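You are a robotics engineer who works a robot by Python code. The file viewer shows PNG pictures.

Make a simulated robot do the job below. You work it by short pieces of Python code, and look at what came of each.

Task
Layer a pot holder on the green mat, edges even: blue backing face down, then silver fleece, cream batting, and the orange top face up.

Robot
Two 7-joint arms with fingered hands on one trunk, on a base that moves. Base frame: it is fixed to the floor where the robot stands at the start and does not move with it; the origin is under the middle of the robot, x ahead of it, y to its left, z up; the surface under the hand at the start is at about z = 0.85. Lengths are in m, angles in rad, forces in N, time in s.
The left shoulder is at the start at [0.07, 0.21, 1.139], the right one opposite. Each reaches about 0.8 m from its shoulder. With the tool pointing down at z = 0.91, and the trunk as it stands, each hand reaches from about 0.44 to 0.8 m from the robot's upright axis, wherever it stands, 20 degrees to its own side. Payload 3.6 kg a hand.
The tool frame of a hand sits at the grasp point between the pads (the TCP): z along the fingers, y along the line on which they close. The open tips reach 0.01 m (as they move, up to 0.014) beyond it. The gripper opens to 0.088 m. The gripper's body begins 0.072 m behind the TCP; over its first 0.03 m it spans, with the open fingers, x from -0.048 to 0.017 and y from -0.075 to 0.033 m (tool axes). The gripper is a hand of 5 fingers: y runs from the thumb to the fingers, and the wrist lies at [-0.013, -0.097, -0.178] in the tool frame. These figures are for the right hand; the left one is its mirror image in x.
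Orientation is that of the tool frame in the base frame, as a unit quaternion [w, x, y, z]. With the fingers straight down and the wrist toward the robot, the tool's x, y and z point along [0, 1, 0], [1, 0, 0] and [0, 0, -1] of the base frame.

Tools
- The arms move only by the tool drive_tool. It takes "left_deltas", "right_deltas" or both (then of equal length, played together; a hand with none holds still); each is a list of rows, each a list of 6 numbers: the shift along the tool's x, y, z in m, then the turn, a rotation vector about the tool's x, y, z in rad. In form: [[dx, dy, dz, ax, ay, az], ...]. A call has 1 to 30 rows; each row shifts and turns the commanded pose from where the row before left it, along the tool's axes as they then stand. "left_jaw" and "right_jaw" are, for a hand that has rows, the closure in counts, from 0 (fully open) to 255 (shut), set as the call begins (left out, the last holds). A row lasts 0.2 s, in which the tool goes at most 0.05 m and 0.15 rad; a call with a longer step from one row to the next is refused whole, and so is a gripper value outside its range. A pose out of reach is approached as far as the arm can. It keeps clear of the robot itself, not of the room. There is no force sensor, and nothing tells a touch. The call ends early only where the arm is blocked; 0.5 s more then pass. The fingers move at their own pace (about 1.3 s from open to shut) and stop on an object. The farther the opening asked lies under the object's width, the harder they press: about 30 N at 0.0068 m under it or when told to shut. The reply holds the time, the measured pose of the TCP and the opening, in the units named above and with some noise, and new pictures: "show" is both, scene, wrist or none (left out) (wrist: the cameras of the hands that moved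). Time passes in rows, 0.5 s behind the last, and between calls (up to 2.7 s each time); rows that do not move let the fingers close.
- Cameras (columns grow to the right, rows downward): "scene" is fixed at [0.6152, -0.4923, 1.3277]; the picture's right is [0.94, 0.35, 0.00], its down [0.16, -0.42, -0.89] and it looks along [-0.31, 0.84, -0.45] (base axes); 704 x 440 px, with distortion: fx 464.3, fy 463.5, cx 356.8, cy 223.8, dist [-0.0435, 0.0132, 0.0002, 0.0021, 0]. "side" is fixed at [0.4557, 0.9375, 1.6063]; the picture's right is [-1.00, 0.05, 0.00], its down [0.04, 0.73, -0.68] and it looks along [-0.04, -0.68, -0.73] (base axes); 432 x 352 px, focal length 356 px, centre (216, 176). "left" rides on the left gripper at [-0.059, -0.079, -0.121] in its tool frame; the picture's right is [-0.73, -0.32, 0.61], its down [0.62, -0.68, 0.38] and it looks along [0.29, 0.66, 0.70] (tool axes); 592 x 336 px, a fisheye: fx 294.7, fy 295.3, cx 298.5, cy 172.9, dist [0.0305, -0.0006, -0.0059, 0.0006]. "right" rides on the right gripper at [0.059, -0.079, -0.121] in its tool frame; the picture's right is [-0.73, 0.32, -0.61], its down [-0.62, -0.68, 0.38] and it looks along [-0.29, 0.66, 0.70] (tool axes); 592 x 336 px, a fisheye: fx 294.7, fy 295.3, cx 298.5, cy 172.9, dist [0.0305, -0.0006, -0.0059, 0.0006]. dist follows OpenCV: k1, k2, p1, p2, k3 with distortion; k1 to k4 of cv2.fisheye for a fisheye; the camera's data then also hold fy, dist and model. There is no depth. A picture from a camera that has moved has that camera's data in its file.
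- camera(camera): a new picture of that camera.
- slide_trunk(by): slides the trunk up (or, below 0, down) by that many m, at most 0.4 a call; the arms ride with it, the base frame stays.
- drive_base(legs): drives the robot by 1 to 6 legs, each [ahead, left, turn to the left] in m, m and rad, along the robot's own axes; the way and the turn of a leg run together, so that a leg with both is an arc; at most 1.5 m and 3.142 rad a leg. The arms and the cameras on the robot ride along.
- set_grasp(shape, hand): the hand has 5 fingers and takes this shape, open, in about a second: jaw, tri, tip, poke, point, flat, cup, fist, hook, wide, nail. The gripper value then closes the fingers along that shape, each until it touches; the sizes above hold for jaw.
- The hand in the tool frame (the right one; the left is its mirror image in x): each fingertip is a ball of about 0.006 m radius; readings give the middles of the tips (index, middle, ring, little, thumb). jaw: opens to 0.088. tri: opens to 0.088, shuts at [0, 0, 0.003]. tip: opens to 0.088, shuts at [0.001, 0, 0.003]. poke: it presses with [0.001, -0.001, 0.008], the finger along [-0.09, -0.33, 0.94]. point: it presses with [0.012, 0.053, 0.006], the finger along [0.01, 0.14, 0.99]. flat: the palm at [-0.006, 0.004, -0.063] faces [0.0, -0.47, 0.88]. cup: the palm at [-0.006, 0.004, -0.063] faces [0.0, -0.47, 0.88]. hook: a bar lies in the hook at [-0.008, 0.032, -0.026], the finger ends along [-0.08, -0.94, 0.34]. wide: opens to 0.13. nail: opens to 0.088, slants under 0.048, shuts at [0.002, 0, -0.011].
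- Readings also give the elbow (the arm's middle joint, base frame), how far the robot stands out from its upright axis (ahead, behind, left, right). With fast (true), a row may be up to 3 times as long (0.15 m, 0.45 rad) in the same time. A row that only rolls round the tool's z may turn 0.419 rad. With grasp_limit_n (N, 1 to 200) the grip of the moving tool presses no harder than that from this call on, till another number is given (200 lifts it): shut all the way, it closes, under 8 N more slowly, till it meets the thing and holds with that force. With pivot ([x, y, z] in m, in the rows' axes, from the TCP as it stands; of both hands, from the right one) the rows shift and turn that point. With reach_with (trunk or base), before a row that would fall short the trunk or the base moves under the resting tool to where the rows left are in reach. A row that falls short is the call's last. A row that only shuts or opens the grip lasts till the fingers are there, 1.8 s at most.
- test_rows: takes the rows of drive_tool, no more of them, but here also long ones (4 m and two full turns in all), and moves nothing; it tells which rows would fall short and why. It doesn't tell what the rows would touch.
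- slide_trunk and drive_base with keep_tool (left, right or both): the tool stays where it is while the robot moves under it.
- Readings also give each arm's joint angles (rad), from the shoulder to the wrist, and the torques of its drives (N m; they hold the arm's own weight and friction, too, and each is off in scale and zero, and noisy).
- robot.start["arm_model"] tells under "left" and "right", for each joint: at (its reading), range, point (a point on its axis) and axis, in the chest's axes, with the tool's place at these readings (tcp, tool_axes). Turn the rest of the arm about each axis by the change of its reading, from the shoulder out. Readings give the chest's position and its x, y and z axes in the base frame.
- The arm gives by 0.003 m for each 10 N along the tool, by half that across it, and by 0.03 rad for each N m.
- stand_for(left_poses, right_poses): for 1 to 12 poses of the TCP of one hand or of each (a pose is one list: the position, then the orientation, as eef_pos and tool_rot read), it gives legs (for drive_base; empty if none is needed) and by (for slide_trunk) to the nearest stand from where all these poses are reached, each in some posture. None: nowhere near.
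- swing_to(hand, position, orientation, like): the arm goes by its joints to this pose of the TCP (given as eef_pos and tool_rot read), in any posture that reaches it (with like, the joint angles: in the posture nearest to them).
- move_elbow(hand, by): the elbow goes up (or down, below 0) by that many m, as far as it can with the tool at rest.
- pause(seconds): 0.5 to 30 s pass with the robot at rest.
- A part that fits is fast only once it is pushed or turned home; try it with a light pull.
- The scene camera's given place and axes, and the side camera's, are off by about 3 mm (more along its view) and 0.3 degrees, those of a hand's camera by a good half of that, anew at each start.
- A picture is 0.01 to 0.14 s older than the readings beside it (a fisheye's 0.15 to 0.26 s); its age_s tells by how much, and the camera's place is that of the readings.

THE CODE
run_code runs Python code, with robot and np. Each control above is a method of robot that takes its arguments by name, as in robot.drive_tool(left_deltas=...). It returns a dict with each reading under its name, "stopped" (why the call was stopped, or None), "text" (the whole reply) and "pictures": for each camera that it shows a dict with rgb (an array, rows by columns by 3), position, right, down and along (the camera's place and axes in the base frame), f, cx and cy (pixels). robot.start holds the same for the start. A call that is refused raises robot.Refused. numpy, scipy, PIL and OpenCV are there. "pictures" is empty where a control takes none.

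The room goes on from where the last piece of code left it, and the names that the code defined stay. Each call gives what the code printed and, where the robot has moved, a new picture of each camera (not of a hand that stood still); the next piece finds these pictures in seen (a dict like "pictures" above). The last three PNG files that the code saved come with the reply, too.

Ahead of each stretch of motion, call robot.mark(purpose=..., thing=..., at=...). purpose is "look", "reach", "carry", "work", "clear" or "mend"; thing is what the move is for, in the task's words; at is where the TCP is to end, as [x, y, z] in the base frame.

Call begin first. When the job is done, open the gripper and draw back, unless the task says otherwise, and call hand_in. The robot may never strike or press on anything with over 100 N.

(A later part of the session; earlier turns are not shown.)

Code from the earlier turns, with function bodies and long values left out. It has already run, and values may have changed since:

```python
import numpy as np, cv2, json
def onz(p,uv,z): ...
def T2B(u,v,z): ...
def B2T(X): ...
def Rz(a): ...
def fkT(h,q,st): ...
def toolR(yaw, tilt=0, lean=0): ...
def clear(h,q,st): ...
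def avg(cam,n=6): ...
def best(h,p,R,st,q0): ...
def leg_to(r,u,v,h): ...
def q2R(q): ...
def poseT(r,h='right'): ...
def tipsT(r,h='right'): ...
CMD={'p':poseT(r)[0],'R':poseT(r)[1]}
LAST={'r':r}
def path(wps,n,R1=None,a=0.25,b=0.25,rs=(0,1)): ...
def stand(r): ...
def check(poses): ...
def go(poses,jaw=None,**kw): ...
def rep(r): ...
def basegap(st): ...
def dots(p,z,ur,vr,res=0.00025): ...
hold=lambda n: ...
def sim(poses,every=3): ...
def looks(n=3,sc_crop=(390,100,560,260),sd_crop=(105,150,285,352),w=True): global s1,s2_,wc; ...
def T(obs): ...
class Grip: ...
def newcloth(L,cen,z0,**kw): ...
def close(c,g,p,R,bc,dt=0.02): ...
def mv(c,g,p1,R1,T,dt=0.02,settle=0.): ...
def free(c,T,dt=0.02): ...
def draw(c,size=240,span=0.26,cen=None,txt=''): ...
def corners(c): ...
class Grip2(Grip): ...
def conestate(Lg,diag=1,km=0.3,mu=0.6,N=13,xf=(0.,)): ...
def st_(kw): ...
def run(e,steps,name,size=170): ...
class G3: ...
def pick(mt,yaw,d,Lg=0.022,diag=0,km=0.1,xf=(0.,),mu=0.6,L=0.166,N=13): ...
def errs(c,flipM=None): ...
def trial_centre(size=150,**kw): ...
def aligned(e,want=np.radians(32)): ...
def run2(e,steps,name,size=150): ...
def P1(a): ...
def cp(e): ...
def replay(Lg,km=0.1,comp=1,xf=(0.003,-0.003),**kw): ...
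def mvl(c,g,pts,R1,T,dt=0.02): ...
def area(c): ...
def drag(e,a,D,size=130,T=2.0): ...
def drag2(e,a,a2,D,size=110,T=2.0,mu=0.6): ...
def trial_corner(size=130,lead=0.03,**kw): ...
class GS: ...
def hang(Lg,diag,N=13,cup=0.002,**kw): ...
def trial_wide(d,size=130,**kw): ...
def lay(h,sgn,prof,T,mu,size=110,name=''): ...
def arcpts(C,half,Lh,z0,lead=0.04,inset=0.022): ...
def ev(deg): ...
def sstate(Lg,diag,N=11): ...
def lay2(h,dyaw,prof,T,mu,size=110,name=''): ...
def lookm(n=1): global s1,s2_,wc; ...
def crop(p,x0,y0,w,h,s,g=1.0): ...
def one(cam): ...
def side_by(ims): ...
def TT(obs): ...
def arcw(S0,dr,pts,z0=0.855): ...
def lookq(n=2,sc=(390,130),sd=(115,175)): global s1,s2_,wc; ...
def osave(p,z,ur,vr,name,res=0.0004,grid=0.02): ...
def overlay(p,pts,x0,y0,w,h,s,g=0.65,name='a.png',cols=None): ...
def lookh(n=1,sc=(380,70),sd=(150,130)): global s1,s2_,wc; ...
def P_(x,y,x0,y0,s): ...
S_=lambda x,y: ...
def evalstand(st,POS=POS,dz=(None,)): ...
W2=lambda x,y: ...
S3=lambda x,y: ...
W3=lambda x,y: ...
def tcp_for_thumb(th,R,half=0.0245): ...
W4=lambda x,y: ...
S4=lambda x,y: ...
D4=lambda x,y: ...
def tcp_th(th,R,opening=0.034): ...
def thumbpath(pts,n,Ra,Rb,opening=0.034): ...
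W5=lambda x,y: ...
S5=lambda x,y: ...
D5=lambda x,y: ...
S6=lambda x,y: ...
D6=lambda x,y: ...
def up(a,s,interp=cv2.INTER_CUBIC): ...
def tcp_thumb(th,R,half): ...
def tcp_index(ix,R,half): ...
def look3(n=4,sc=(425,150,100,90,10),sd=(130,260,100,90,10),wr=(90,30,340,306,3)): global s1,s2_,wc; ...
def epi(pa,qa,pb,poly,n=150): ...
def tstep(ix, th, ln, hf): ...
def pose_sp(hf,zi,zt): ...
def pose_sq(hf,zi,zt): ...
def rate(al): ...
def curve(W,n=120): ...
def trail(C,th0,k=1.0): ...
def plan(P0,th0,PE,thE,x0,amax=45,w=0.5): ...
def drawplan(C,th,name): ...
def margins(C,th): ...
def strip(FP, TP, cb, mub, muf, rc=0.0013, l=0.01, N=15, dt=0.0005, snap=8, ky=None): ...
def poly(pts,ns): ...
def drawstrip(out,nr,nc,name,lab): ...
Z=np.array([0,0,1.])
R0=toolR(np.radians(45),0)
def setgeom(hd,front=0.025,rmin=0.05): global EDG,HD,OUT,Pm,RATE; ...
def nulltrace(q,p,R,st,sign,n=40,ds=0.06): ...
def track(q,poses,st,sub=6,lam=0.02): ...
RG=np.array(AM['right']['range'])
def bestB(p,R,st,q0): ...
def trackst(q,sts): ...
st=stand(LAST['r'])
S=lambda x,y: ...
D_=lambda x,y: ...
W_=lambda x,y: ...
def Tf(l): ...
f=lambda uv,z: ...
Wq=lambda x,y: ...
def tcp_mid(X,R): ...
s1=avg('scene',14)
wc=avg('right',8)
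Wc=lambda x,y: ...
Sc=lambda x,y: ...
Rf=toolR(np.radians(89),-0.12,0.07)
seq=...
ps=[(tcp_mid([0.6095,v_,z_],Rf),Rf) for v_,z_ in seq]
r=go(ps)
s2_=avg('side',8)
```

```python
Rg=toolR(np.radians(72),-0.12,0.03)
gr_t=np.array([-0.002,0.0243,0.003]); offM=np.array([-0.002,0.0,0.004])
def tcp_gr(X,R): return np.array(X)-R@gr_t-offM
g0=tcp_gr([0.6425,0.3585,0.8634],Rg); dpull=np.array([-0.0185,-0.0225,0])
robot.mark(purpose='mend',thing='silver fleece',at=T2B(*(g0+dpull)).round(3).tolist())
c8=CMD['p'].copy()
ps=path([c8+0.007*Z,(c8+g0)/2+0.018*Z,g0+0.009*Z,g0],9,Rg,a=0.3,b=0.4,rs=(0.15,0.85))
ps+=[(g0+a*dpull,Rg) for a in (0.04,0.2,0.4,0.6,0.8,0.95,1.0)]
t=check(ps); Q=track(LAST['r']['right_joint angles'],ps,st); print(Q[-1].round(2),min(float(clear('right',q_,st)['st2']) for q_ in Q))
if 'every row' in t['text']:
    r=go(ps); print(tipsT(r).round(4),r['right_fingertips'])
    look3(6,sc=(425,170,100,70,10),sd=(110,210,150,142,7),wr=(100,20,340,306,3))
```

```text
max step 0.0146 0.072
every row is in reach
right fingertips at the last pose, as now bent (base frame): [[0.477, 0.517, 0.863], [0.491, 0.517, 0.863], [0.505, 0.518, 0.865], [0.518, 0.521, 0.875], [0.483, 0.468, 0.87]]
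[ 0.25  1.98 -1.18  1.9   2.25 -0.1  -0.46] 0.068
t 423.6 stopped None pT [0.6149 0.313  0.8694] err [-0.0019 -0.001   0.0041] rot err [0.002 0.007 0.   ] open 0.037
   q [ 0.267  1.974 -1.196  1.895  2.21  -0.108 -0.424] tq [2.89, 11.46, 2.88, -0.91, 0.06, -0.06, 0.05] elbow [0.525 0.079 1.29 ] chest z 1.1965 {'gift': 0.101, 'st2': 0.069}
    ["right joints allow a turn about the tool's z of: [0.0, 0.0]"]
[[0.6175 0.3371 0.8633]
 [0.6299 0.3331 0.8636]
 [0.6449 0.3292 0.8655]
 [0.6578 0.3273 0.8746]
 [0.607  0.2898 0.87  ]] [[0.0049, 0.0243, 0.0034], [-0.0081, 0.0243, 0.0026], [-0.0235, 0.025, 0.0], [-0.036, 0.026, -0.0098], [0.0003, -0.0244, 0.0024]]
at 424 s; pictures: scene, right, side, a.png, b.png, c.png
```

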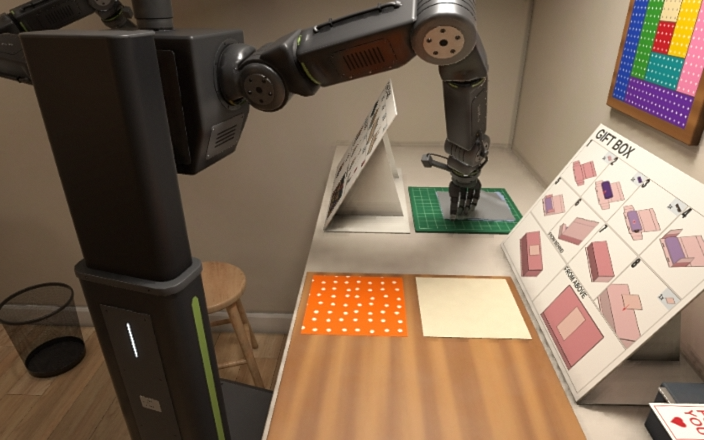

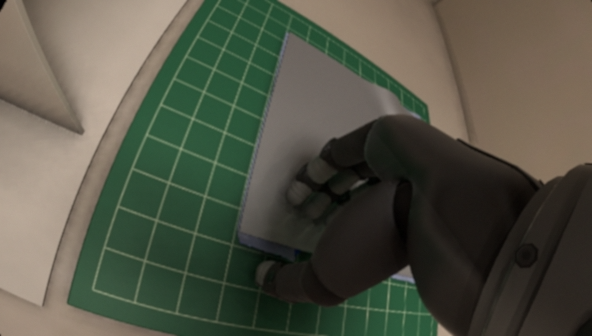

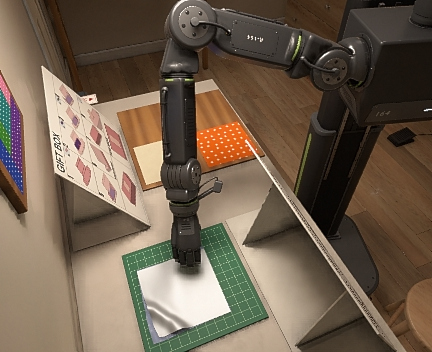

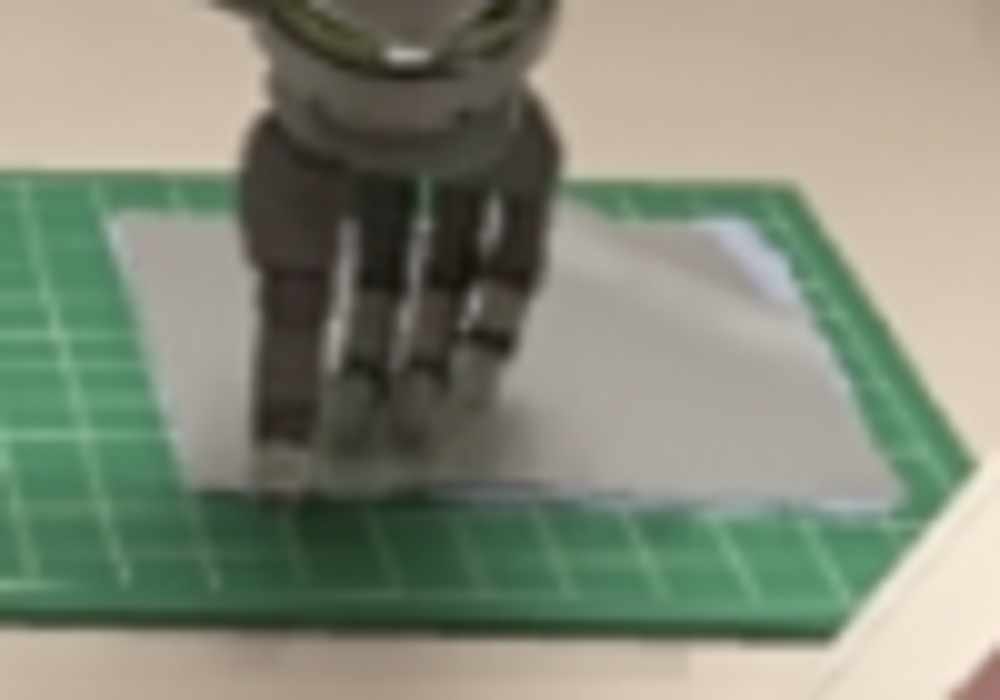

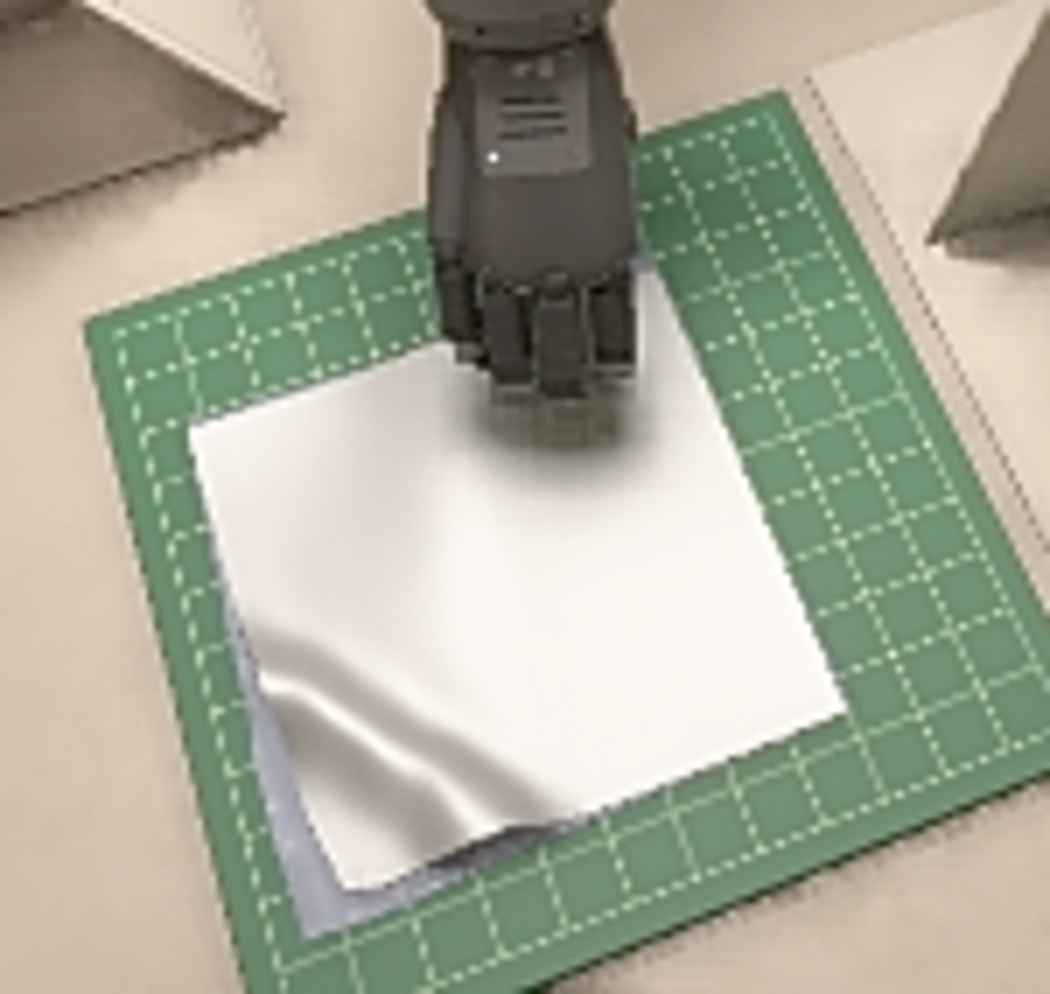

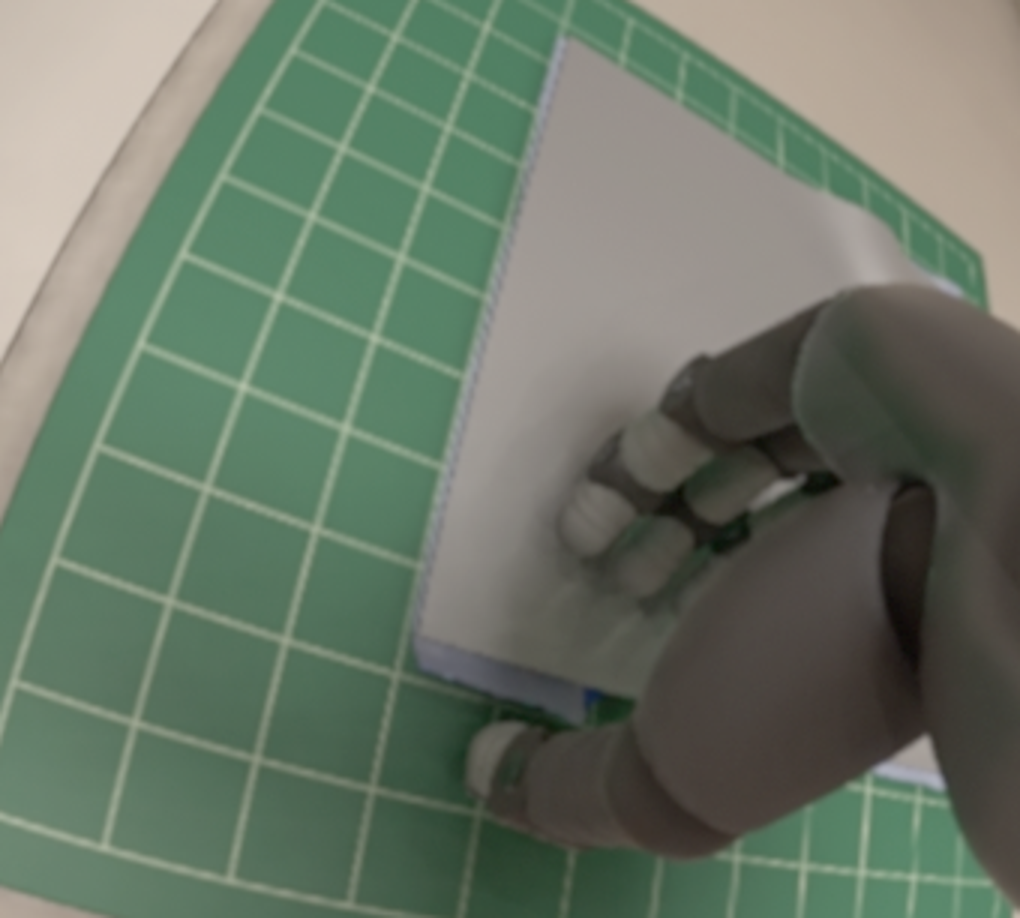

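```python
s2_=avg('side',10); s1=avg('scene',8)
osave(s2_,0.857,(0.57,0.78),(0.285,0.495),'a.png',res=0.00022,grid=0.01)
osave(wc,0.857,(0.575,0.675),(0.285,0.385),'b.png',res=0.00011,grid=0.01)
crop(s1,470,180,50,35,22,1.0).save('c.png')
print('sB',f(P_(345,888,110,210,7),0.858),'bB',f(P_(302,938,110,210,7),0.857))
print('ridge',Tf([(s1,P_(572,203,425,170,10)),D_(505,826)]),Tf([(s1,P_(800,308,425,170,10)),D_(262,683)]))
```

```text
sB [0.7465 0.4664 0.858 ] bB [0.7616 0.4748 0.857 ]
ridge [0.7063 0.468  0.8662] [0.7553 0.4016 0.8655]
at 424 s; pictures: a.png, b.png, c.png
```

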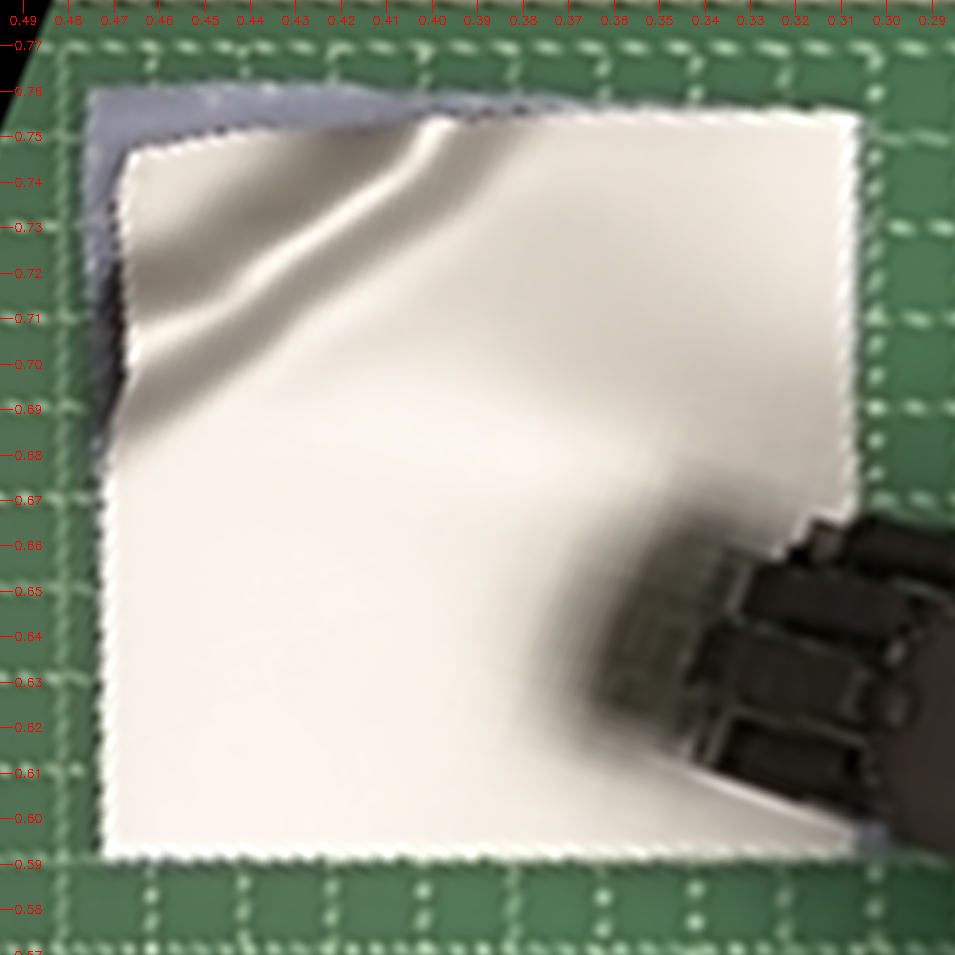

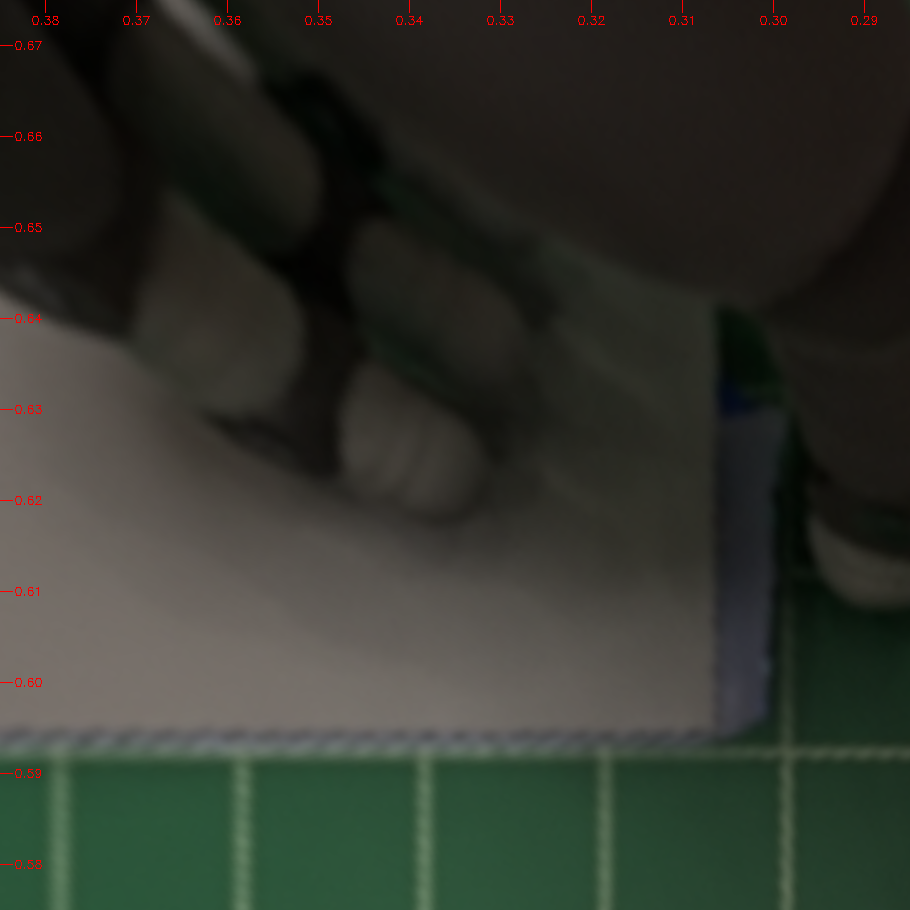

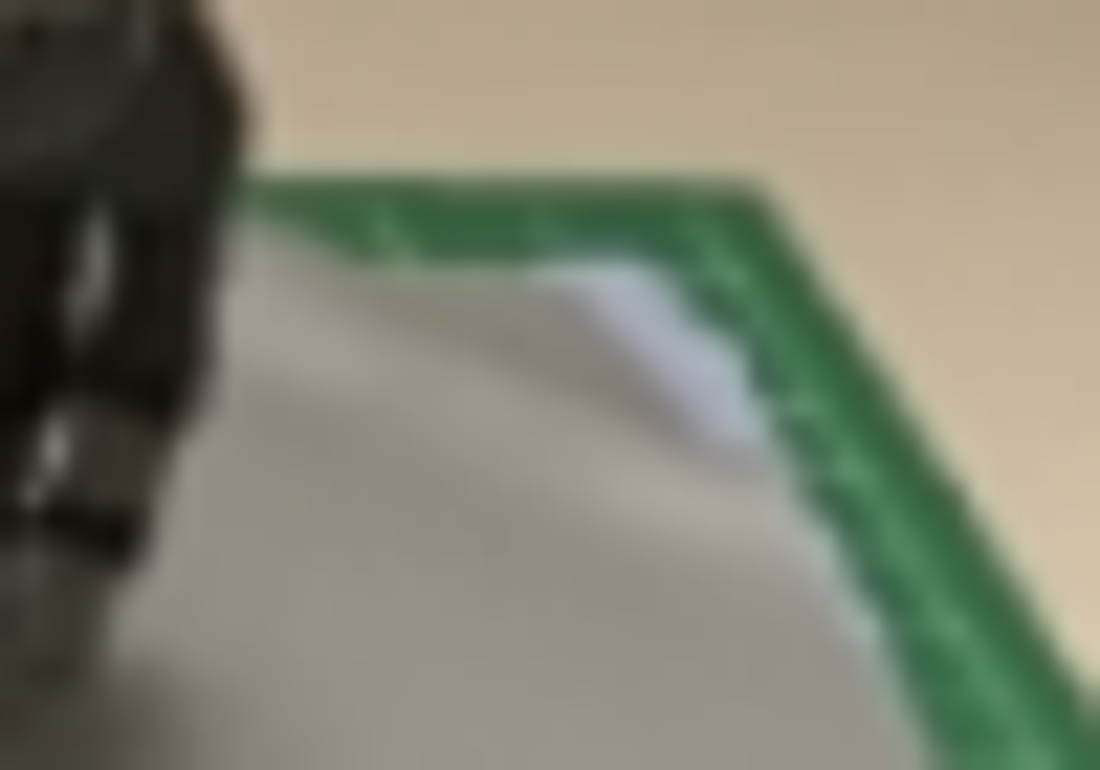

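```python
def tshow(ps,every=3,q=None):
    Q=track(LAST['r']['right_joint angles'] if q is None else q,ps,stand(LAST['r']))
    for i in list(range(every-1,len(ps),every))+[len(ps)-1]:
        c=clear('right',Q[i],stand(LAST['r'])); print(ps[i][0].round(3),Q[i].round(2),'m%.2f g%.3f s%.3f'%(np.minimum(Q[i]-RG[:,0],RG[:,1]-Q[i]).min(),c['gift'],c['st2']))
    return Q
def chain(*segs):
    sv=dict(CMD); out=[]
    for wps,n,R_,kw in segs:
        q_=path(wps,n,R_,**kw); out+=q_; CMD['p'],CMD['R']=q_[-1]
    CMD.update(sv); return out
pc=np.array([0.642,0.025,0.872]); c9=CMD['p'].copy()
ps=chain(([c9+0.008*Z,c9+[0,-0.012,0.028],[0.625,0.17,0.915],pc+[-0.002,0.01,0.03],pc],16,R0,dict(rs=(0.1,0.85))),
         ([pc+[-0.002,0.008,0.025],[0.622,0.10,0.912],[0.616,0.19,0.918],[0.622,0.265,0.921],[0.639,0.345,0.93],[0.686,0.406,0.922]],24,toolR(np.radians(40),0,0.04),dict(rs=(0,0.3))),
         ([[0.7105,0.425,0.907],[0.7175,0.4305,0.87]],6,toolR(np.radians(43),0.15,0.02),{}))
Q=tshow(ps)
osave(s1,0.861,(0.60,0.74),(-0.02,0.12),'a.png',res=0.0002,grid=0.01)
```

```text
[0.617 0.302 0.893] [ 0.39  2.05 -1.27  1.94  2.25 -0.17 -0.47] m0.51 g0.104 s0.074
[0.621 0.225 0.912] [ 0.7   2.23 -1.61  2.03  2.31 -0.16 -0.59] m0.33 g0.068 s0.081
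[0.628 0.141 0.915] [ 0.98  2.42 -1.87  2.01  2.33 -0.22 -0.72] m0.15 g0.062 s0.134
[0.637 0.058 0.908] [ 1.19  2.58 -2.01  1.89  2.34 -0.31 -0.83] m-0.02 g0.052 s0.182
[0.642 0.026 0.875] [ 1.35  2.6  -2.1   1.76  2.33 -0.38 -0.95] m-0.03 g0.032 s0.182
[0.642 0.026 0.88 ] [ 1.34  2.6  -2.09  1.77  2.33 -0.38 -0.93] m-0.04 g0.034 s0.182
[0.634 0.053 0.905] [ 1.2   2.59 -2.03  1.9   2.35 -0.29 -0.82] m-0.03 g0.054 s0.182
[0.62  0.12  0.914] [ 0.91  2.47 -1.93  2.08  2.42 -0.02 -0.62] m0.10 g0.070 s0.134
[0.616 0.19  0.918] [ 0.57  2.33 -1.68  2.18  2.6   0.2  -0.54] m0.24 g0.076 s0.074
[0.622 0.261 0.921] [ 0.23  2.25 -1.33  2.18  2.83  0.3  -0.54] m0.03 g0.084 s0.048
[0.634 0.33  0.929] [-0.09  2.26 -0.96  2.1   3.06  0.3  -0.55] m-0.20 g0.123 s0.036
[0.664 0.384 0.927] [-0.35  2.26 -0.7   1.91  3.19  0.22 -0.55] m-0.33 g0.149 s0.062
[0.685 0.405 0.922] [-0.46  2.25 -0.61  1.79  3.22  0.16 -0.54] m-0.36 g0.154 s0.077
[0.701 0.418 0.916] [-0.52  2.2  -0.54  1.71  3.2   0.17 -0.56] m-0.34 g0.156 s0.084
[0.717 0.43  0.875] [-0.65  2.02 -0.37  1.62  3.09  0.29 -0.62] m-0.23 g0.141 s0.078
[0.718 0.431 0.87 ] [-0.67  2.   -0.35  1.61  3.07  0.31 -0.63] m-0.21 g0.139 s0.077
at 424 s; pictures: a.png
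```

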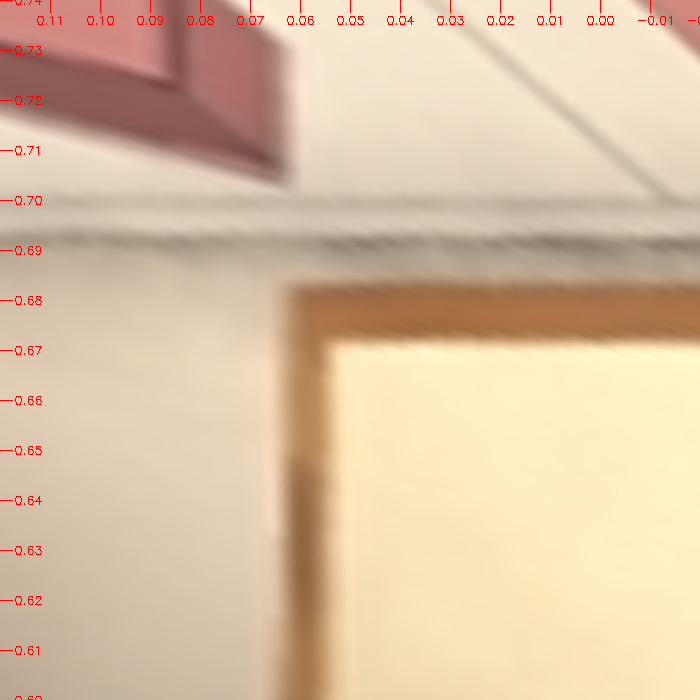

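```python
def marg(Q): Q=np.array(Q); M=np.minimum(Q-RG[:,0],RG[:,1]-Q); i,j=np.unravel_index(M.argmin(),M.shape); return 'min %.2f row %d joint %d'%(M.min(),i,j+1)
def cream_seq(tl1,yw1,yw2,ln2,tl2):
    return chain(([c9+0.008*Z,c9+[0,-0.012,0.028],[0.62,0.22,0.912]],6,toolR(np.radians(yw1),tl1),dict(rs=(0.1,0.8),b=0.01)),
         ([[0.628,0.13,0.913],pc+[-0.002,0.01,0.03],pc],8,R0,dict(a=0.01,rs=(0.2,0.9))),
         ([pc+[-0.002,0.008,0.025],[0.622,0.10,0.912],[0.616,0.19,0.918],[0.622,0.265,0.921]],10,toolR(np.radians(yw2),tl2,ln2),dict(rs=(0,0.5))),
         ([[0.639,0.345,0.93],[0.686,0.406,0.922]],6,toolR(np.radians(40),0,0.06),{}),
         ([[0.7105,0.425,0.907],[0.7175,0.4305,0.87]],4,toolR(np.radians(43),0.12,0.02),{}),([[0.728,0.441,0.866]],2,R0,{}))
q_now=np.array(LAST['r']['right_joint angles']); st=stand(LAST['r'])
for prm_ in [(0.15,72,45,0.03,0),(0.25,80,45,0.03,0),(0.3,90,45,0.05,0),(0.1,90,45,0.05,0)]:
    ps=cream_seq(*prm_); Q=track(q_now,ps,st,sub=4); print(prm_,marg(Q),'\n   pick',Q[13].round(2),'mid',Q[23].round(2),'end',Q[-1].round(2),'g%.3f s%.3f'%(min(clear('right',q_,st)['gift'] for q_ in Q[8:18]),min(clear('right',q_,st)['st2'] for q_ in Q[20::2])))
```

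```text
(0.15, 72, 45, 0.03, 0) min -0.32 row 29 joint 5 
   pick [ 1.35  2.59 -2.11  1.75  2.36 -0.37 -0.97] mid [ 0.26  2.24 -1.34  2.16  2.77  0.25 -0.57] end [-0.87  2.14 -0.27  1.44  3.15  0.06 -0.56] g0.030 s0.043
(0.25, 80, 45, 0.03, 0) min -0.41 row 29 joint 5 
   pick [ 1.32  2.57 -2.12  1.75  2.45 -0.35 -1.04] mid [ 0.3   2.24 -1.35  2.16  2.84  0.24 -0.66] end [-0.86  2.13 -0.27  1.44  3.23  0.06 -0.66] g0.030 s0.043
(0.3, 90, 45, 0.05, 0) min -0.49 row 29 joint 5 
   pick [ 1.29  2.56 -2.13  1.75  2.55 -0.33 -1.12] mid [ 0.37  2.23 -1.39  2.15  2.91  0.21 -0.75] end [-0.86  2.13 -0.26  1.44  3.32  0.06 -0.75] g0.030 s0.044
(0.1, 90, 45, 0.05, 0) min -0.51 row 29 joint 5 
   pick [ 1.28  2.55 -2.13  1.75  2.57 -0.33 -1.14] mid [ 0.37  2.23 -1.39  2.15  2.93  0.21 -0.77] end [-0.86  2.12 -0.26  1.44  3.34  0.06 -0.77] g0.030 s0.044
at 424 s; pictures: none, as the robot has not moved
```

```python
a_,b_,_=fkT('right',q_now,st)
NT=nulltrace(q_now,a_,b_,st,+1,60,0.07)
for i in range(4,60,5): print(i,NT[i][0].round(2),NT[i][1].round(3))
qp,_,_,_=best('right',pc,R0,st,np.array([0.5,2.1,-1.5,1.75,1.2,0.5,0.5])); print('pick up-branch',qp.round(2))
a_,b_,_=fkT('right',qp,st)
for sg in (1,-1):
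    N2=nulltrace(qp,a_,b_,st,sg,30,0.07)
    for i in range(4,30,5): print(sg,i,N2[i][0].round(2),N2[i][1].round(3),clear('right',N2[i][0],st))
```

```text
4 [ 0.2   1.99 -1.15  1.9   2.46 -0.08 -0.65] [0.524 0.085 1.296]
9 [ 0.15  1.99 -1.13  1.9   2.71 -0.07 -0.89] [0.524 0.09  1.299]
14 [ 0.11  2.   -1.11  1.9   2.96 -0.07 -1.13] [0.525 0.094 1.301]
19 [ 0.08  2.01 -1.09  1.9   3.21 -0.07 -1.37] [0.525 0.098 1.304]
24 [ 0.05  2.02 -1.07  1.9   3.46 -0.07 -1.61] [0.525 0.102 1.306]
29 [ 0.01  2.03 -1.05  1.9   3.72 -0.08 -1.85] [0.525 0.107 1.308]
34 [-0.04  2.04 -1.03  1.9   3.97 -0.1  -2.09] [0.525 0.113 1.311]
39 [-0.12  2.06 -0.99  1.9   4.22 -0.13 -2.31] [0.525 0.124 1.316]
44 [-0.25  2.11 -0.94  1.9   4.46 -0.21 -2.49] [0.524 0.146 1.324]
49 [-0.46  2.2  -0.87  1.9   4.64 -0.36 -2.58] [0.52  0.186 1.333]
54 [-0.69  2.32 -0.84  1.9   4.78 -0.56 -2.58] [0.51  0.239 1.334]
59 [-0.9   2.46 -0.86  1.9   4.89 -0.77 -2.54] [0.495 0.293 1.321]
pick up-branch [ 0.48  2.14 -2.17  1.75  1.38  0.67  0.53]
1 4 [ 0.7   2.23 -2.21  1.75  1.19  0.52  0.61] [ 0.462 -0.017  1.314] {'gift': np.float64(0.026), 'st2': np.float64(0.182)}
1 9 [ 0.86  2.31 -2.22  1.75  0.95  0.4   0.75] [ 0.441 -0.044  1.306] {'gift': np.float64(0.025), 'st2': np.float64(0.182)}
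1 14 [ 0.97  2.36 -2.21  1.75  0.69  0.33  0.94] [ 0.424 -0.063  1.296] {'gift': np.float64(0.026), 'st2': np.float64(0.182)}
1 19 [ 1.05  2.41 -2.2   1.75  0.43  0.29  1.15] [ 0.412 -0.076  1.286] {'gift': np.float64(0.026), 'st2': np.float64(0.182)}
1 24 [ 1.11  2.44 -2.19  1.75  0.17  0.27  1.37] [ 0.401 -0.086  1.277] {'gift': np.float64(0.026), 'st2': np.float64(0.182)}
1 29 [ 1.17  2.47 -2.18  1.75 -0.09  0.27  1.59] [ 0.392 -0.094  1.268] {'gift': np.float64(0.026), 'st2': np.float64(0.182)}
-1 4 [ 0.23  2.06 -2.08  1.75  1.52  0.83  0.5 ] [0.507 0.054 1.312] {'gift': np.float64(0.026), 'st2': np.float64(0.157)}
-1 9 [-0.03  2.   -1.96  1.75  1.63  0.97  0.5 ] [0.523 0.086 1.3  ] {'gift': np.float64(0.026), 'st2': np.float64(0.141)}
-1 14 [-0.31  1.97 -1.81  1.75  1.72  1.09  0.52] [0.534 0.113 1.286] {'gift': np.float64(0.026), 'st2': np.float64(0.124)}
-1 19 [-0.59  1.95 -1.65  1.75  1.8   1.2   0.54] [0.542 0.137 1.269] {'gift': np.float64(0.026), 'st2': np.float64(0.106)}
-1 24 [-0.87  1.95 -1.48  1.75  1.88  1.3   0.57] [0.547 0.158 1.251] {'gift': np.float64(0.026), 'st2': np.float64(0.088)}
-1 29 [-1.14  1.97 -1.32  1.75  1.96  1.41  0.61] [0.55  0.177 1.228] {'gift': np.float64(0.026), 'st2': np.float64(0.067)}
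at 424 s; pictures: none, as the robot has not moved
```

```python
psA=path([c9+0.008*Z,c9+[0.002,-0.012,0.028],[0.62,0.25,0.912]],7,toolR(np.radians(70),0.2),a=0.35,b=0.3,rs=(0.1,1))
QA=track(q_now,psA,st); print(QA[-1].round(2),fkT('right',QA[-1],st)[2][3].round(3))
a_,b_,_=fkT('right',QA[-1],st); NT=nulltrace(QA[-1],a_,b_,st,+1,30,0.05)
sv=dict(CMD); CMD['p'],CMD['R']=psA[-1]
for i in (0,7,14,21,28):
    ps=chain(([[0.628,0.13,0.913],pc+[-0.002,0.01,0.03],pc],9,R0,dict(rs=(0.0,0.85))),
         ([pc+[-0.002,0.008,0.025],[0.622,0.10,0.912],[0.616,0.19,0.918],[0.622,0.265,0.921]],10,toolR(np.radians(42),0,0.04),dict(rs=(0,0.5))),
         ([[0.639,0.345,0.93],[0.686,0.406,0.922]],6,toolR(np.radians(40),0,0.06),{}),
         ([[0.7105,0.425,0.907],[0.7175,0.4305,0.87]],4,toolR(np.radians(43),0.12,0.02),{}),([[0.728,0.441,0.866]],2,R0,{}))
    Q=track(NT[i][0],ps,st,sub=4); print(i,NT[i][0].round(2),NT[i][1].round(3),marg(Q),'\n   pick',Q[8].round(2),'mid',Q[18].round(2),'end',Q[-1].round(2),'s%.3f'%min(clear('right',q_,st)['st2'] for q_ in Q[15::2]))
CMD.update(sv)
```

```text
[ 1.31  2.31 -1.94  2.02  2.26 -0.21 -0.89] [ 0.436 -0.072  1.234]
0 [ 1.29  2.3  -1.93  2.02  2.3  -0.21 -0.92] [ 0.437 -0.071  1.237] min -0.34 row 24 joint 5 
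   pick [ 1.35  2.59 -2.11  1.75  2.35 -0.37 -0.97] mid [ 0.24  2.25 -1.32  2.17  2.82  0.28 -0.56] end [-0.87  2.14 -0.27  1.44  3.17  0.06 -0.58] s0.042
7 [ 1.22  2.29 -1.91  2.02  2.55 -0.17 -1.15] [ 0.442 -0.064  1.249] min -0.58 row 24 joint 5 
   pick [ 1.27  2.55 -2.14  1.75  2.6  -0.32 -1.16] mid [ 0.34  2.23 -1.36  2.17  3.03  0.26 -0.81] end [-0.86  2.12 -0.26  1.44  3.42  0.06 -0.86] s0.042
14 [ 1.16  2.27 -1.9   2.02  2.81 -0.15 -1.38] [ 0.446 -0.058  1.258] min -0.86 row 30 joint 5 
   pick [ 1.2   2.51 -2.16  1.75  2.85 -0.29 -1.37] mid [ 0.44  2.22 -1.41  2.17  3.24  0.26 -1.06] end [-0.85  2.1  -0.24  1.44  3.72  0.07 -1.19] s0.042
21 [ 1.11  2.26 -1.88  2.02  3.06 -0.14 -1.62] [ 0.449 -0.053  1.265] min -1.39 row 30 joint 5 
   pick [ 1.14  2.48 -2.17  1.75  3.11 -0.28 -1.59] mid [ 0.55  2.21 -1.46  2.17  3.46  0.28 -1.32] end [-0.79  1.97 -0.13  1.44  4.25  0.19 -1.87] s0.042
28 [ 1.06  2.25 -1.86  2.02  3.31 -0.14 -1.85] [ 0.453 -0.047  1.272] min -1.39 row 30 joint 5 
   pick [ 1.08  2.45 -2.18  1.75  3.37 -0.29 -1.81] mid [ 0.68  2.2  -1.51  2.17  3.66  0.31 -1.58] end [ 0.34  1.52 -0.76  1.44  4.26  0.6  -2.4 ] s0.042
at 424 s; pictures: none, as the robot has not moved
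```

```python
def place_seq(p0,yw=42):
    return chain(([p0+[-0.002,0.008,0.025],[0.622,0.10,0.912],[0.616,0.19,0.918],[0.622,0.265,0.921]],10,toolR(np.radians(yw),0,0.04),dict(rs=(0,0.5))),
         ([[0.639,0.345,0.93],[0.686,0.406,0.922]],6,toolR(np.radians(40),0,0.06),{}),
         ([[0.7105,0.425,0.907],[0.7175,0.4305,0.87]],4,toolR(np.radians(43),0.12,0.02),{}),([[0.728,0.441,0.866]],2,R0,{}))
def trackfrom(q,ps,st_):
    sv=dict(CMD); a,b,_=fkT('right',q,st_); CMD['p'],CMD['R']=a,b; Q=track(q,ps,st_,sub=4); CMD.update(sv); return Q
sv=dict(CMD); CMD['p'],CMD['R']=pc,R0; psP=place_seq(pc); CMD.update(sv)
for stn in [(0.008,0.184,0.778,1.196),(0.012,0.17,0.9,1.196),(0.015,0.165,1.0,1.196)]:
    qp,e_,_,_=best('right',pc,R0,stn,np.array([0.6,2.0,-1.3,1.8,2.2,-0.3,-0.6])); a_,b_,_=fkT('right',qp,stn)
    N2=nulltrace(qp,a_,b_,stn,-1,60,0.07); print('stand',stn)
    for qq,el in [(qp,fkT('right',qp,stn)[2][3])]+N2[9::10]:
        if np.minimum(qq-RG[:,0],RG[:,1]-qq).min()<0: continue
        Q=trackfrom(qq,psP,stn); print('  ',qq.round(2),el.round(2),marg(Q),'end',Q[-1].round(2),'s%.3f'%min(clear('right',q_,stn)['st2'] for q_ in Q[7::2]))
```

```text
stand (0.008, 0.184, 0.778, 1.196)
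   [ 0.6   1.86 -1.38  1.76  2.22 -0.18 -0.61] [ 0.39 -0.16  1.25] min -0.28 row 21 joint 1 end [-1.43  2.75  0.34  0.9   2.64 -0.24 -0.02] s0.019
   [ 1.04  1.86 -1.68  1.76  1.88 -0.3  -0.36] [ 0.38 -0.17  1.22] min 0.45 row 13 joint 6 end [ 1.19  0.65 -1.34  0.9   1.13 -0.76  0.33] s0.033
   [ 1.56  1.91 -2.04  1.76  1.66 -0.47 -0.27] [ 0.36 -0.19  1.18] min 0.49 row 5 joint 4 end [ 1.4   0.65 -1.84  0.9   1.43 -0.59  0.42] s0.029
   [ 2.09  2.06 -2.3   1.76  1.45 -0.74 -0.28] [ 0.33 -0.19  1.12] min 0.08 row 7 joint 3 end [ 1.55  0.59 -2.22  0.91  1.72 -0.44  0.42] s0.026
   [ 2.55  2.31 -2.36  1.76  1.22 -1.11 -0.39] [ 0.31 -0.15  1.02] min -1.07 row 21 joint 1 end [ 4.04  2.69 -3.63  0.9   0.62 -1.02  0.06] s0.017
stand (0.012, 0.17, 0.9, 1.196)
   [ 0.87  1.99 -1.69  1.81  2.31 -0.16 -0.71] [ 0.4  -0.15  1.26] min -0.18 row 21 joint 1 end [-1.33  2.67  0.15  1.05  2.96 -0.13 -0.23] s0.035
   [ 1.21  2.02 -1.88  1.81  1.87 -0.29 -0.37] [ 0.38 -0.17  1.23] min 0.43 row 5 joint 4 end [ 1.23  0.85 -1.49  1.05  1.16 -0.71  0.49] s0.039
   [ 1.71  2.13 -2.1   1.81  1.57 -0.56 -0.28] [ 0.35 -0.19  1.16] min 0.42 row 1 joint 2 end [ 1.52  0.81 -2.07  1.06  1.43 -0.5   0.6 ] s0.039
   [ 2.2   2.33 -2.19  1.81  1.34 -0.93 -0.34] [ 0.32 -0.17  1.07] min -0.35 row 10 joint 3 end [ 1.73  0.68 -2.57  1.07  1.78 -0.29  0.6 ] s0.039
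   [ 2.64  2.56 -2.13  1.81  1.09 -1.33 -0.5 ] [ 0.3  -0.11  0.98] min -0.91 row 21 joint 1 end [ 3.88  2.64 -3.34  1.05  0.49 -1.12  0.03] s0.021
stand (0.015, 0.165, 1.0, 1.196)
   [ 1.07  2.12 -1.89  1.82  2.32 -0.18 -0.77] [ 0.39 -0.15  1.25] min -0.29 row 15 joint 5 end [-1.26  2.55  0.07  1.17  3.08 -0.06 -0.35] s0.036
   [ 1.37  2.19 -2.    1.82  1.85 -0.35 -0.42] [ 0.37 -0.17  1.21] min 0.35 row 1 joint 2 end [ 1.31  1.02 -1.68  1.17  1.19 -0.64  0.62] s0.039
   [ 1.83  2.34 -2.08  1.82  1.52 -0.69 -0.35] [ 0.33 -0.18  1.13] min 0.22 row 1 joint 2 end [ 1.67  0.93 -2.33  1.18  1.41 -0.41  0.75] s0.039
   [ 2.29  2.53 -2.05  1.82  1.27 -1.1  -0.44] [ 0.3  -0.14  1.03] min -0.96 row 21 joint 3 end [ 3.8   2.38 -3.52  1.17  0.7  -1.05  0.23] s0.039
at 424 s; pictures: none, as the robot has not moved
```

```python
po=np.array([0.454,0.026,0.870])
sv=dict(CMD); CMD['p'],CMD['R']=po,R0
psO=chain(([po+[0.008,0.008,0.02],[0.53,0.11,0.895],[0.585,0.20,0.90],[0.618,0.28,0.905]],10,toolR(np.radians(52),0,0.0),dict(rs=(0,0.5))),
         ([[0.645,0.345,0.905],[0.69,0.406,0.90]],6,toolR(np.radians(42),0,0.03),{}),
         ([[0.7105,0.425,0.895],[0.7175,0.4305,0.875]],4,toolR(np.radians(43),0.12,0.02),{}),([[0.728,0.441,0.87]],2,R0,{}))
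CMD.update(sv)
for stn in [(0.008,0.184,0.778,1.196),(0.008,0.16,0.85,1.196),(0.008,0.14,0.92,1.196),(0.008,0.12,1.0,1.196)]:
    qp,e_,_,_=best('right',po,R0,stn,np.array([1.0,2.3,-1.7,2.2,2.2,-0.3,-0.8])); a_,b_,_=fkT('right',qp,stn)
    N2=nulltrace(qp,a_,b_,stn,-1,40,0.07); print('stand',stn,'e%.3f'%e_,basegap(stn))
    for qq,el in [(qp,fkT('right',qp,stn)[2][3])]+N2[7::8]:
        if np.minimum(qq-RG[:,0],RG[:,1]-qq).min()<0: continue
        Q=trackfrom(qq,psO,stn); print('  ',qq.round(2),el.round(2),marg(Q),'end',Q[-1].round(2),'s%.3f'%min(clear('right',q_,stn)['st2'] for q_ in Q[7::2]))
```

```text
stand (0.008, 0.184, 0.778, 1.196) e0.000 (array([0.035, 0.097, 0.049]), np.float64(0.303))
   [ 0.62  2.14 -1.78  2.39  2.43  0.31 -1.01] [ 0.34 -0.18  1.31] min -0.82 row 21 joint 5 end [-1.39  2.9  -0.01  0.91  3.68 -0.24 -0.74] s0.019
   [ 0.82  2.17 -1.9   2.39  2.76  0.24 -1.39] [ 0.31 -0.19  1.29] min -1.27 row 20 joint 5 end [-1.4   3.   -0.21  0.91  4.13 -0.31 -1.01] s0.012
stand (0.008, 0.16, 0.85, 1.196) e0.000 (array([0.065, 0.112, 0.054]), np.float64(0.302))
   [ 0.65  2.16 -1.85  2.42  2.45  0.37 -1.01] [ 0.35 -0.18  1.31] min -0.96 row 21 joint 5 end [-1.39  2.89 -0.09  0.92  3.83 -0.25 -0.81] s0.019
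   [ 0.87  2.2  -1.97  2.42  2.77  0.29 -1.39] [ 0.32 -0.2   1.29] min -1.58 row 20 joint 5 end [-1.41  3.01 -0.35  0.92  4.35 -0.35 -1.08] s0.007
stand (0.008, 0.14, 0.92, 1.196) e0.000 (array([0.092, 0.12 , 0.06 ]), np.float64(0.3))
   [ 0.64  2.18 -1.9   2.45  2.41  0.43 -0.95] [ 0.37 -0.18  1.31] min -0.99 row 21 joint 5 end [-1.38  2.84 -0.11  0.93  3.85 -0.24 -0.82] s0.021
   [ 0.89  2.24 -2.03  2.45  2.7   0.34 -1.32] [ 0.34 -0.2   1.29] min -1.64 row 20 joint 5 end [-1.41  2.97 -0.38  0.94  4.39 -0.35 -1.1 ] s0.008
stand (0.008, 0.12, 1.0, 1.196) e0.000 (array([0.123, 0.123, 0.073]), np.float64(0.297))
   [ 0.6   2.19 -1.95  2.47  2.33  0.51 -0.84] [ 0.39 -0.16  1.32] min -0.92 row 21 joint 5 end [-1.36  2.75 -0.1   0.96  3.78 -0.21 -0.77] s0.025
   [ 0.88  2.27 -2.09  2.47  2.59  0.39 -1.19] [ 0.35 -0.2   1.3 ] min -1.42 row 21 joint 5 end [-1.38  2.86 -0.31  0.96  4.29 -0.3  -1.07] s0.016
at 424 s; pictures: none, as the robot has not moved
```

```python
sv=dict(CMD); CMD['p'],CMD['R']=np.array([0.728,0.441,0.866]),R0
psG=path([[0.72,0.433,0.90],[0.63,0.28,0.92],[0.54,0.12,0.91],po+[0.004,0.004,0.025],po],16,R0); CMD.update(sv)
for stn in [(0.008,0.184,0.778,1.196),(0.008,0.16,0.85,1.196),(0.008,0.15,0.92,1.196)]:
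    qp,e_,_,_=best('right',pc,R0,stn,np.array([1.3,1.9,-1.85,1.78,1.8,-0.35,-0.33]))
    Q1=trackfrom(qp,psP,stn); Q2=trackfrom(Q1[-1],psG,stn); Q3=trackfrom(Q2[-1],psO,stn)
    print(stn,'\n cream',qp.round(2),fkT('right',qp,stn)[2][3].round(2),marg(Q1),'s%.3f'%min(clear('right',q_,stn)['st2'] for q_ in Q1[7::2]),'\n back',Q2[-1].round(2),fkT('right',Q2[-1],stn)[2][3].round(2),marg(Q2),'s%.3f'%min(clear('right',q_,stn)['st2'] for q_ in Q2[::2]),'\n orange',Q3[-1].round(2),marg(Q3),'s%.3f'%min(clear('right',q_,stn)['st2'] for q_ in Q3[3::2]))
```

```text
(0.008, 0.184, 0.778, 1.196) 
 cream [ 1.28  1.87 -1.85  1.76  1.77 -0.37 -0.3 ] [ 0.37 -0.18  1.21] min 0.49 row 5 joint 4 s0.031 
 back [ 1.25  2.29 -2.11  2.39  0.66 -0.29  0.57] [ 0.25 -0.22  1.24] min 0.08 row 13 joint 4 s0.033 
 orange [ 1.28  0.66 -1.55  0.91  1.25 -0.7   0.38] min 0.11 row 1 joint 4 s0.032
(0.008, 0.16, 0.85, 1.196) 
 cream [ 1.24  1.93 -1.85  1.8   1.7  -0.33 -0.2 ] [ 0.38 -0.19  1.21] min 0.47 row 5 joint 4 s0.037 
 back [ 1.28  2.35 -2.15  2.42  0.55 -0.32  0.69] [ 0.26 -0.23  1.24] min 0.05 row 13 joint 4 s0.039 
 orange [ 1.28  0.72 -1.56  0.92  1.24 -0.69  0.42] min 0.07 row 1 joint 4 s0.038
(0.008, 0.15, 0.92, 1.196) 
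 cream [ 1.23  2.01 -1.88  1.82  1.73 -0.29 -0.23] [ 0.39 -0.18  1.22] min 0.44 row 5 joint 4 s0.039 
 back [ 1.28  2.43 -2.19  2.43  0.51 -0.3   0.72] [ 0.26 -0.23  1.24] min 0.04 row 13 joint 4 s0.046 
 orange [ 1.27  0.81 -1.55  0.98  1.22 -0.69  0.47] min 0.06 row 1 joint 4 s0.045
at 424 s; pictures: none, as the robot has not moved
```

```python
robot.mark(purpose='reach',thing='cream batting',at=T2B(0.642,0.025,0.872).round(3).tolist())
ps=path([c9+0.008*Z,c9+[0.008,-0.008,0.036]],5,toolR(np.radians(71),-0.04,0.0),a=0.45,b=0.35,rs=(0.15,1))
t=check(ps); r=go(ps)
before=poseT(r,'right'); cmdoff=(CMD['p']-before[0], CMD['R']@before[1].T)
leg=leg_to(r,0.006,0.155,0.88); print(leg)
r=robot.drive_base(legs=[leg]); LAST['r']=r; st=stand(r); print(r['stopped'],np.round(st,4))
p_,R_=poseT(r,'right'); dth=st[2]-1.3166
CMD['p']=p_+Rz(dth)@cmdoff[0]; CMD['R']=Rz(dth)@cmdoff[1]@Rz(dth).T@R_
rep(r); print(CMD['p'],np.degrees(np.arctan2(CMD['R'][1,1],CMD['R'][0,1])))
look3(3,sc=(425,170,100,70,10),sd=(110,210,150,142,7),wr=(100,20,340,306,3))
```

```text
max step 0.0127 0.034
every row is in reach
right fingertips at the last pose, as now bent (base frame): [[0.488, 0.512, 0.901], [0.502, 0.512, 0.901], [0.516, 0.513, 0.904], [0.529, 0.515, 0.914], [0.492, 0.463, 0.904]]
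t 425.0 stopped None pT [0.6227 0.3039 0.9048] err [-0.0021 -0.0021  0.0035] rot err [0.004 0.004 0.001] open 0.0364
   q [ 0.463  2.068 -1.332  1.965  2.217 -0.096 -0.471] tq [2.34, 10.28, 4.43, -1.52, 0.06, 0.24, 0.06] elbow [0.508 0.053 1.31 ] chest z 1.1965 {'gift': 0.104, 'st2': 0.073}
    ["right joints allow a turn about the tool's z of: [0.698, -1.571]"]
[-0.0069779821944908164, 0.014471534808210335, -0.4366234298770604]
None [0.0082 0.1554 0.8816 1.196 ]
t 426.8 stopped None pT [0.6155 0.0377 0.9049] err [-0.0028 -0.001   0.0035] rot err [0.004 0.004 0.001] open 0.0364
   q [ 0.464  2.066 -1.332  1.963  2.217 -0.098 -0.471] tq [1.56, 11.09, 4.92, -1.37, 0.04, 0.25, 0.11] elbow [ 0.403 -0.144  1.307] chest z 1.196 {'gift': 0.065, 'st2': 0.211}
[0.6183 0.0387 0.9014] 46.050820609871685
at 427 s; pictures: scene, right, left, side, a.png, b.png, c.png
```

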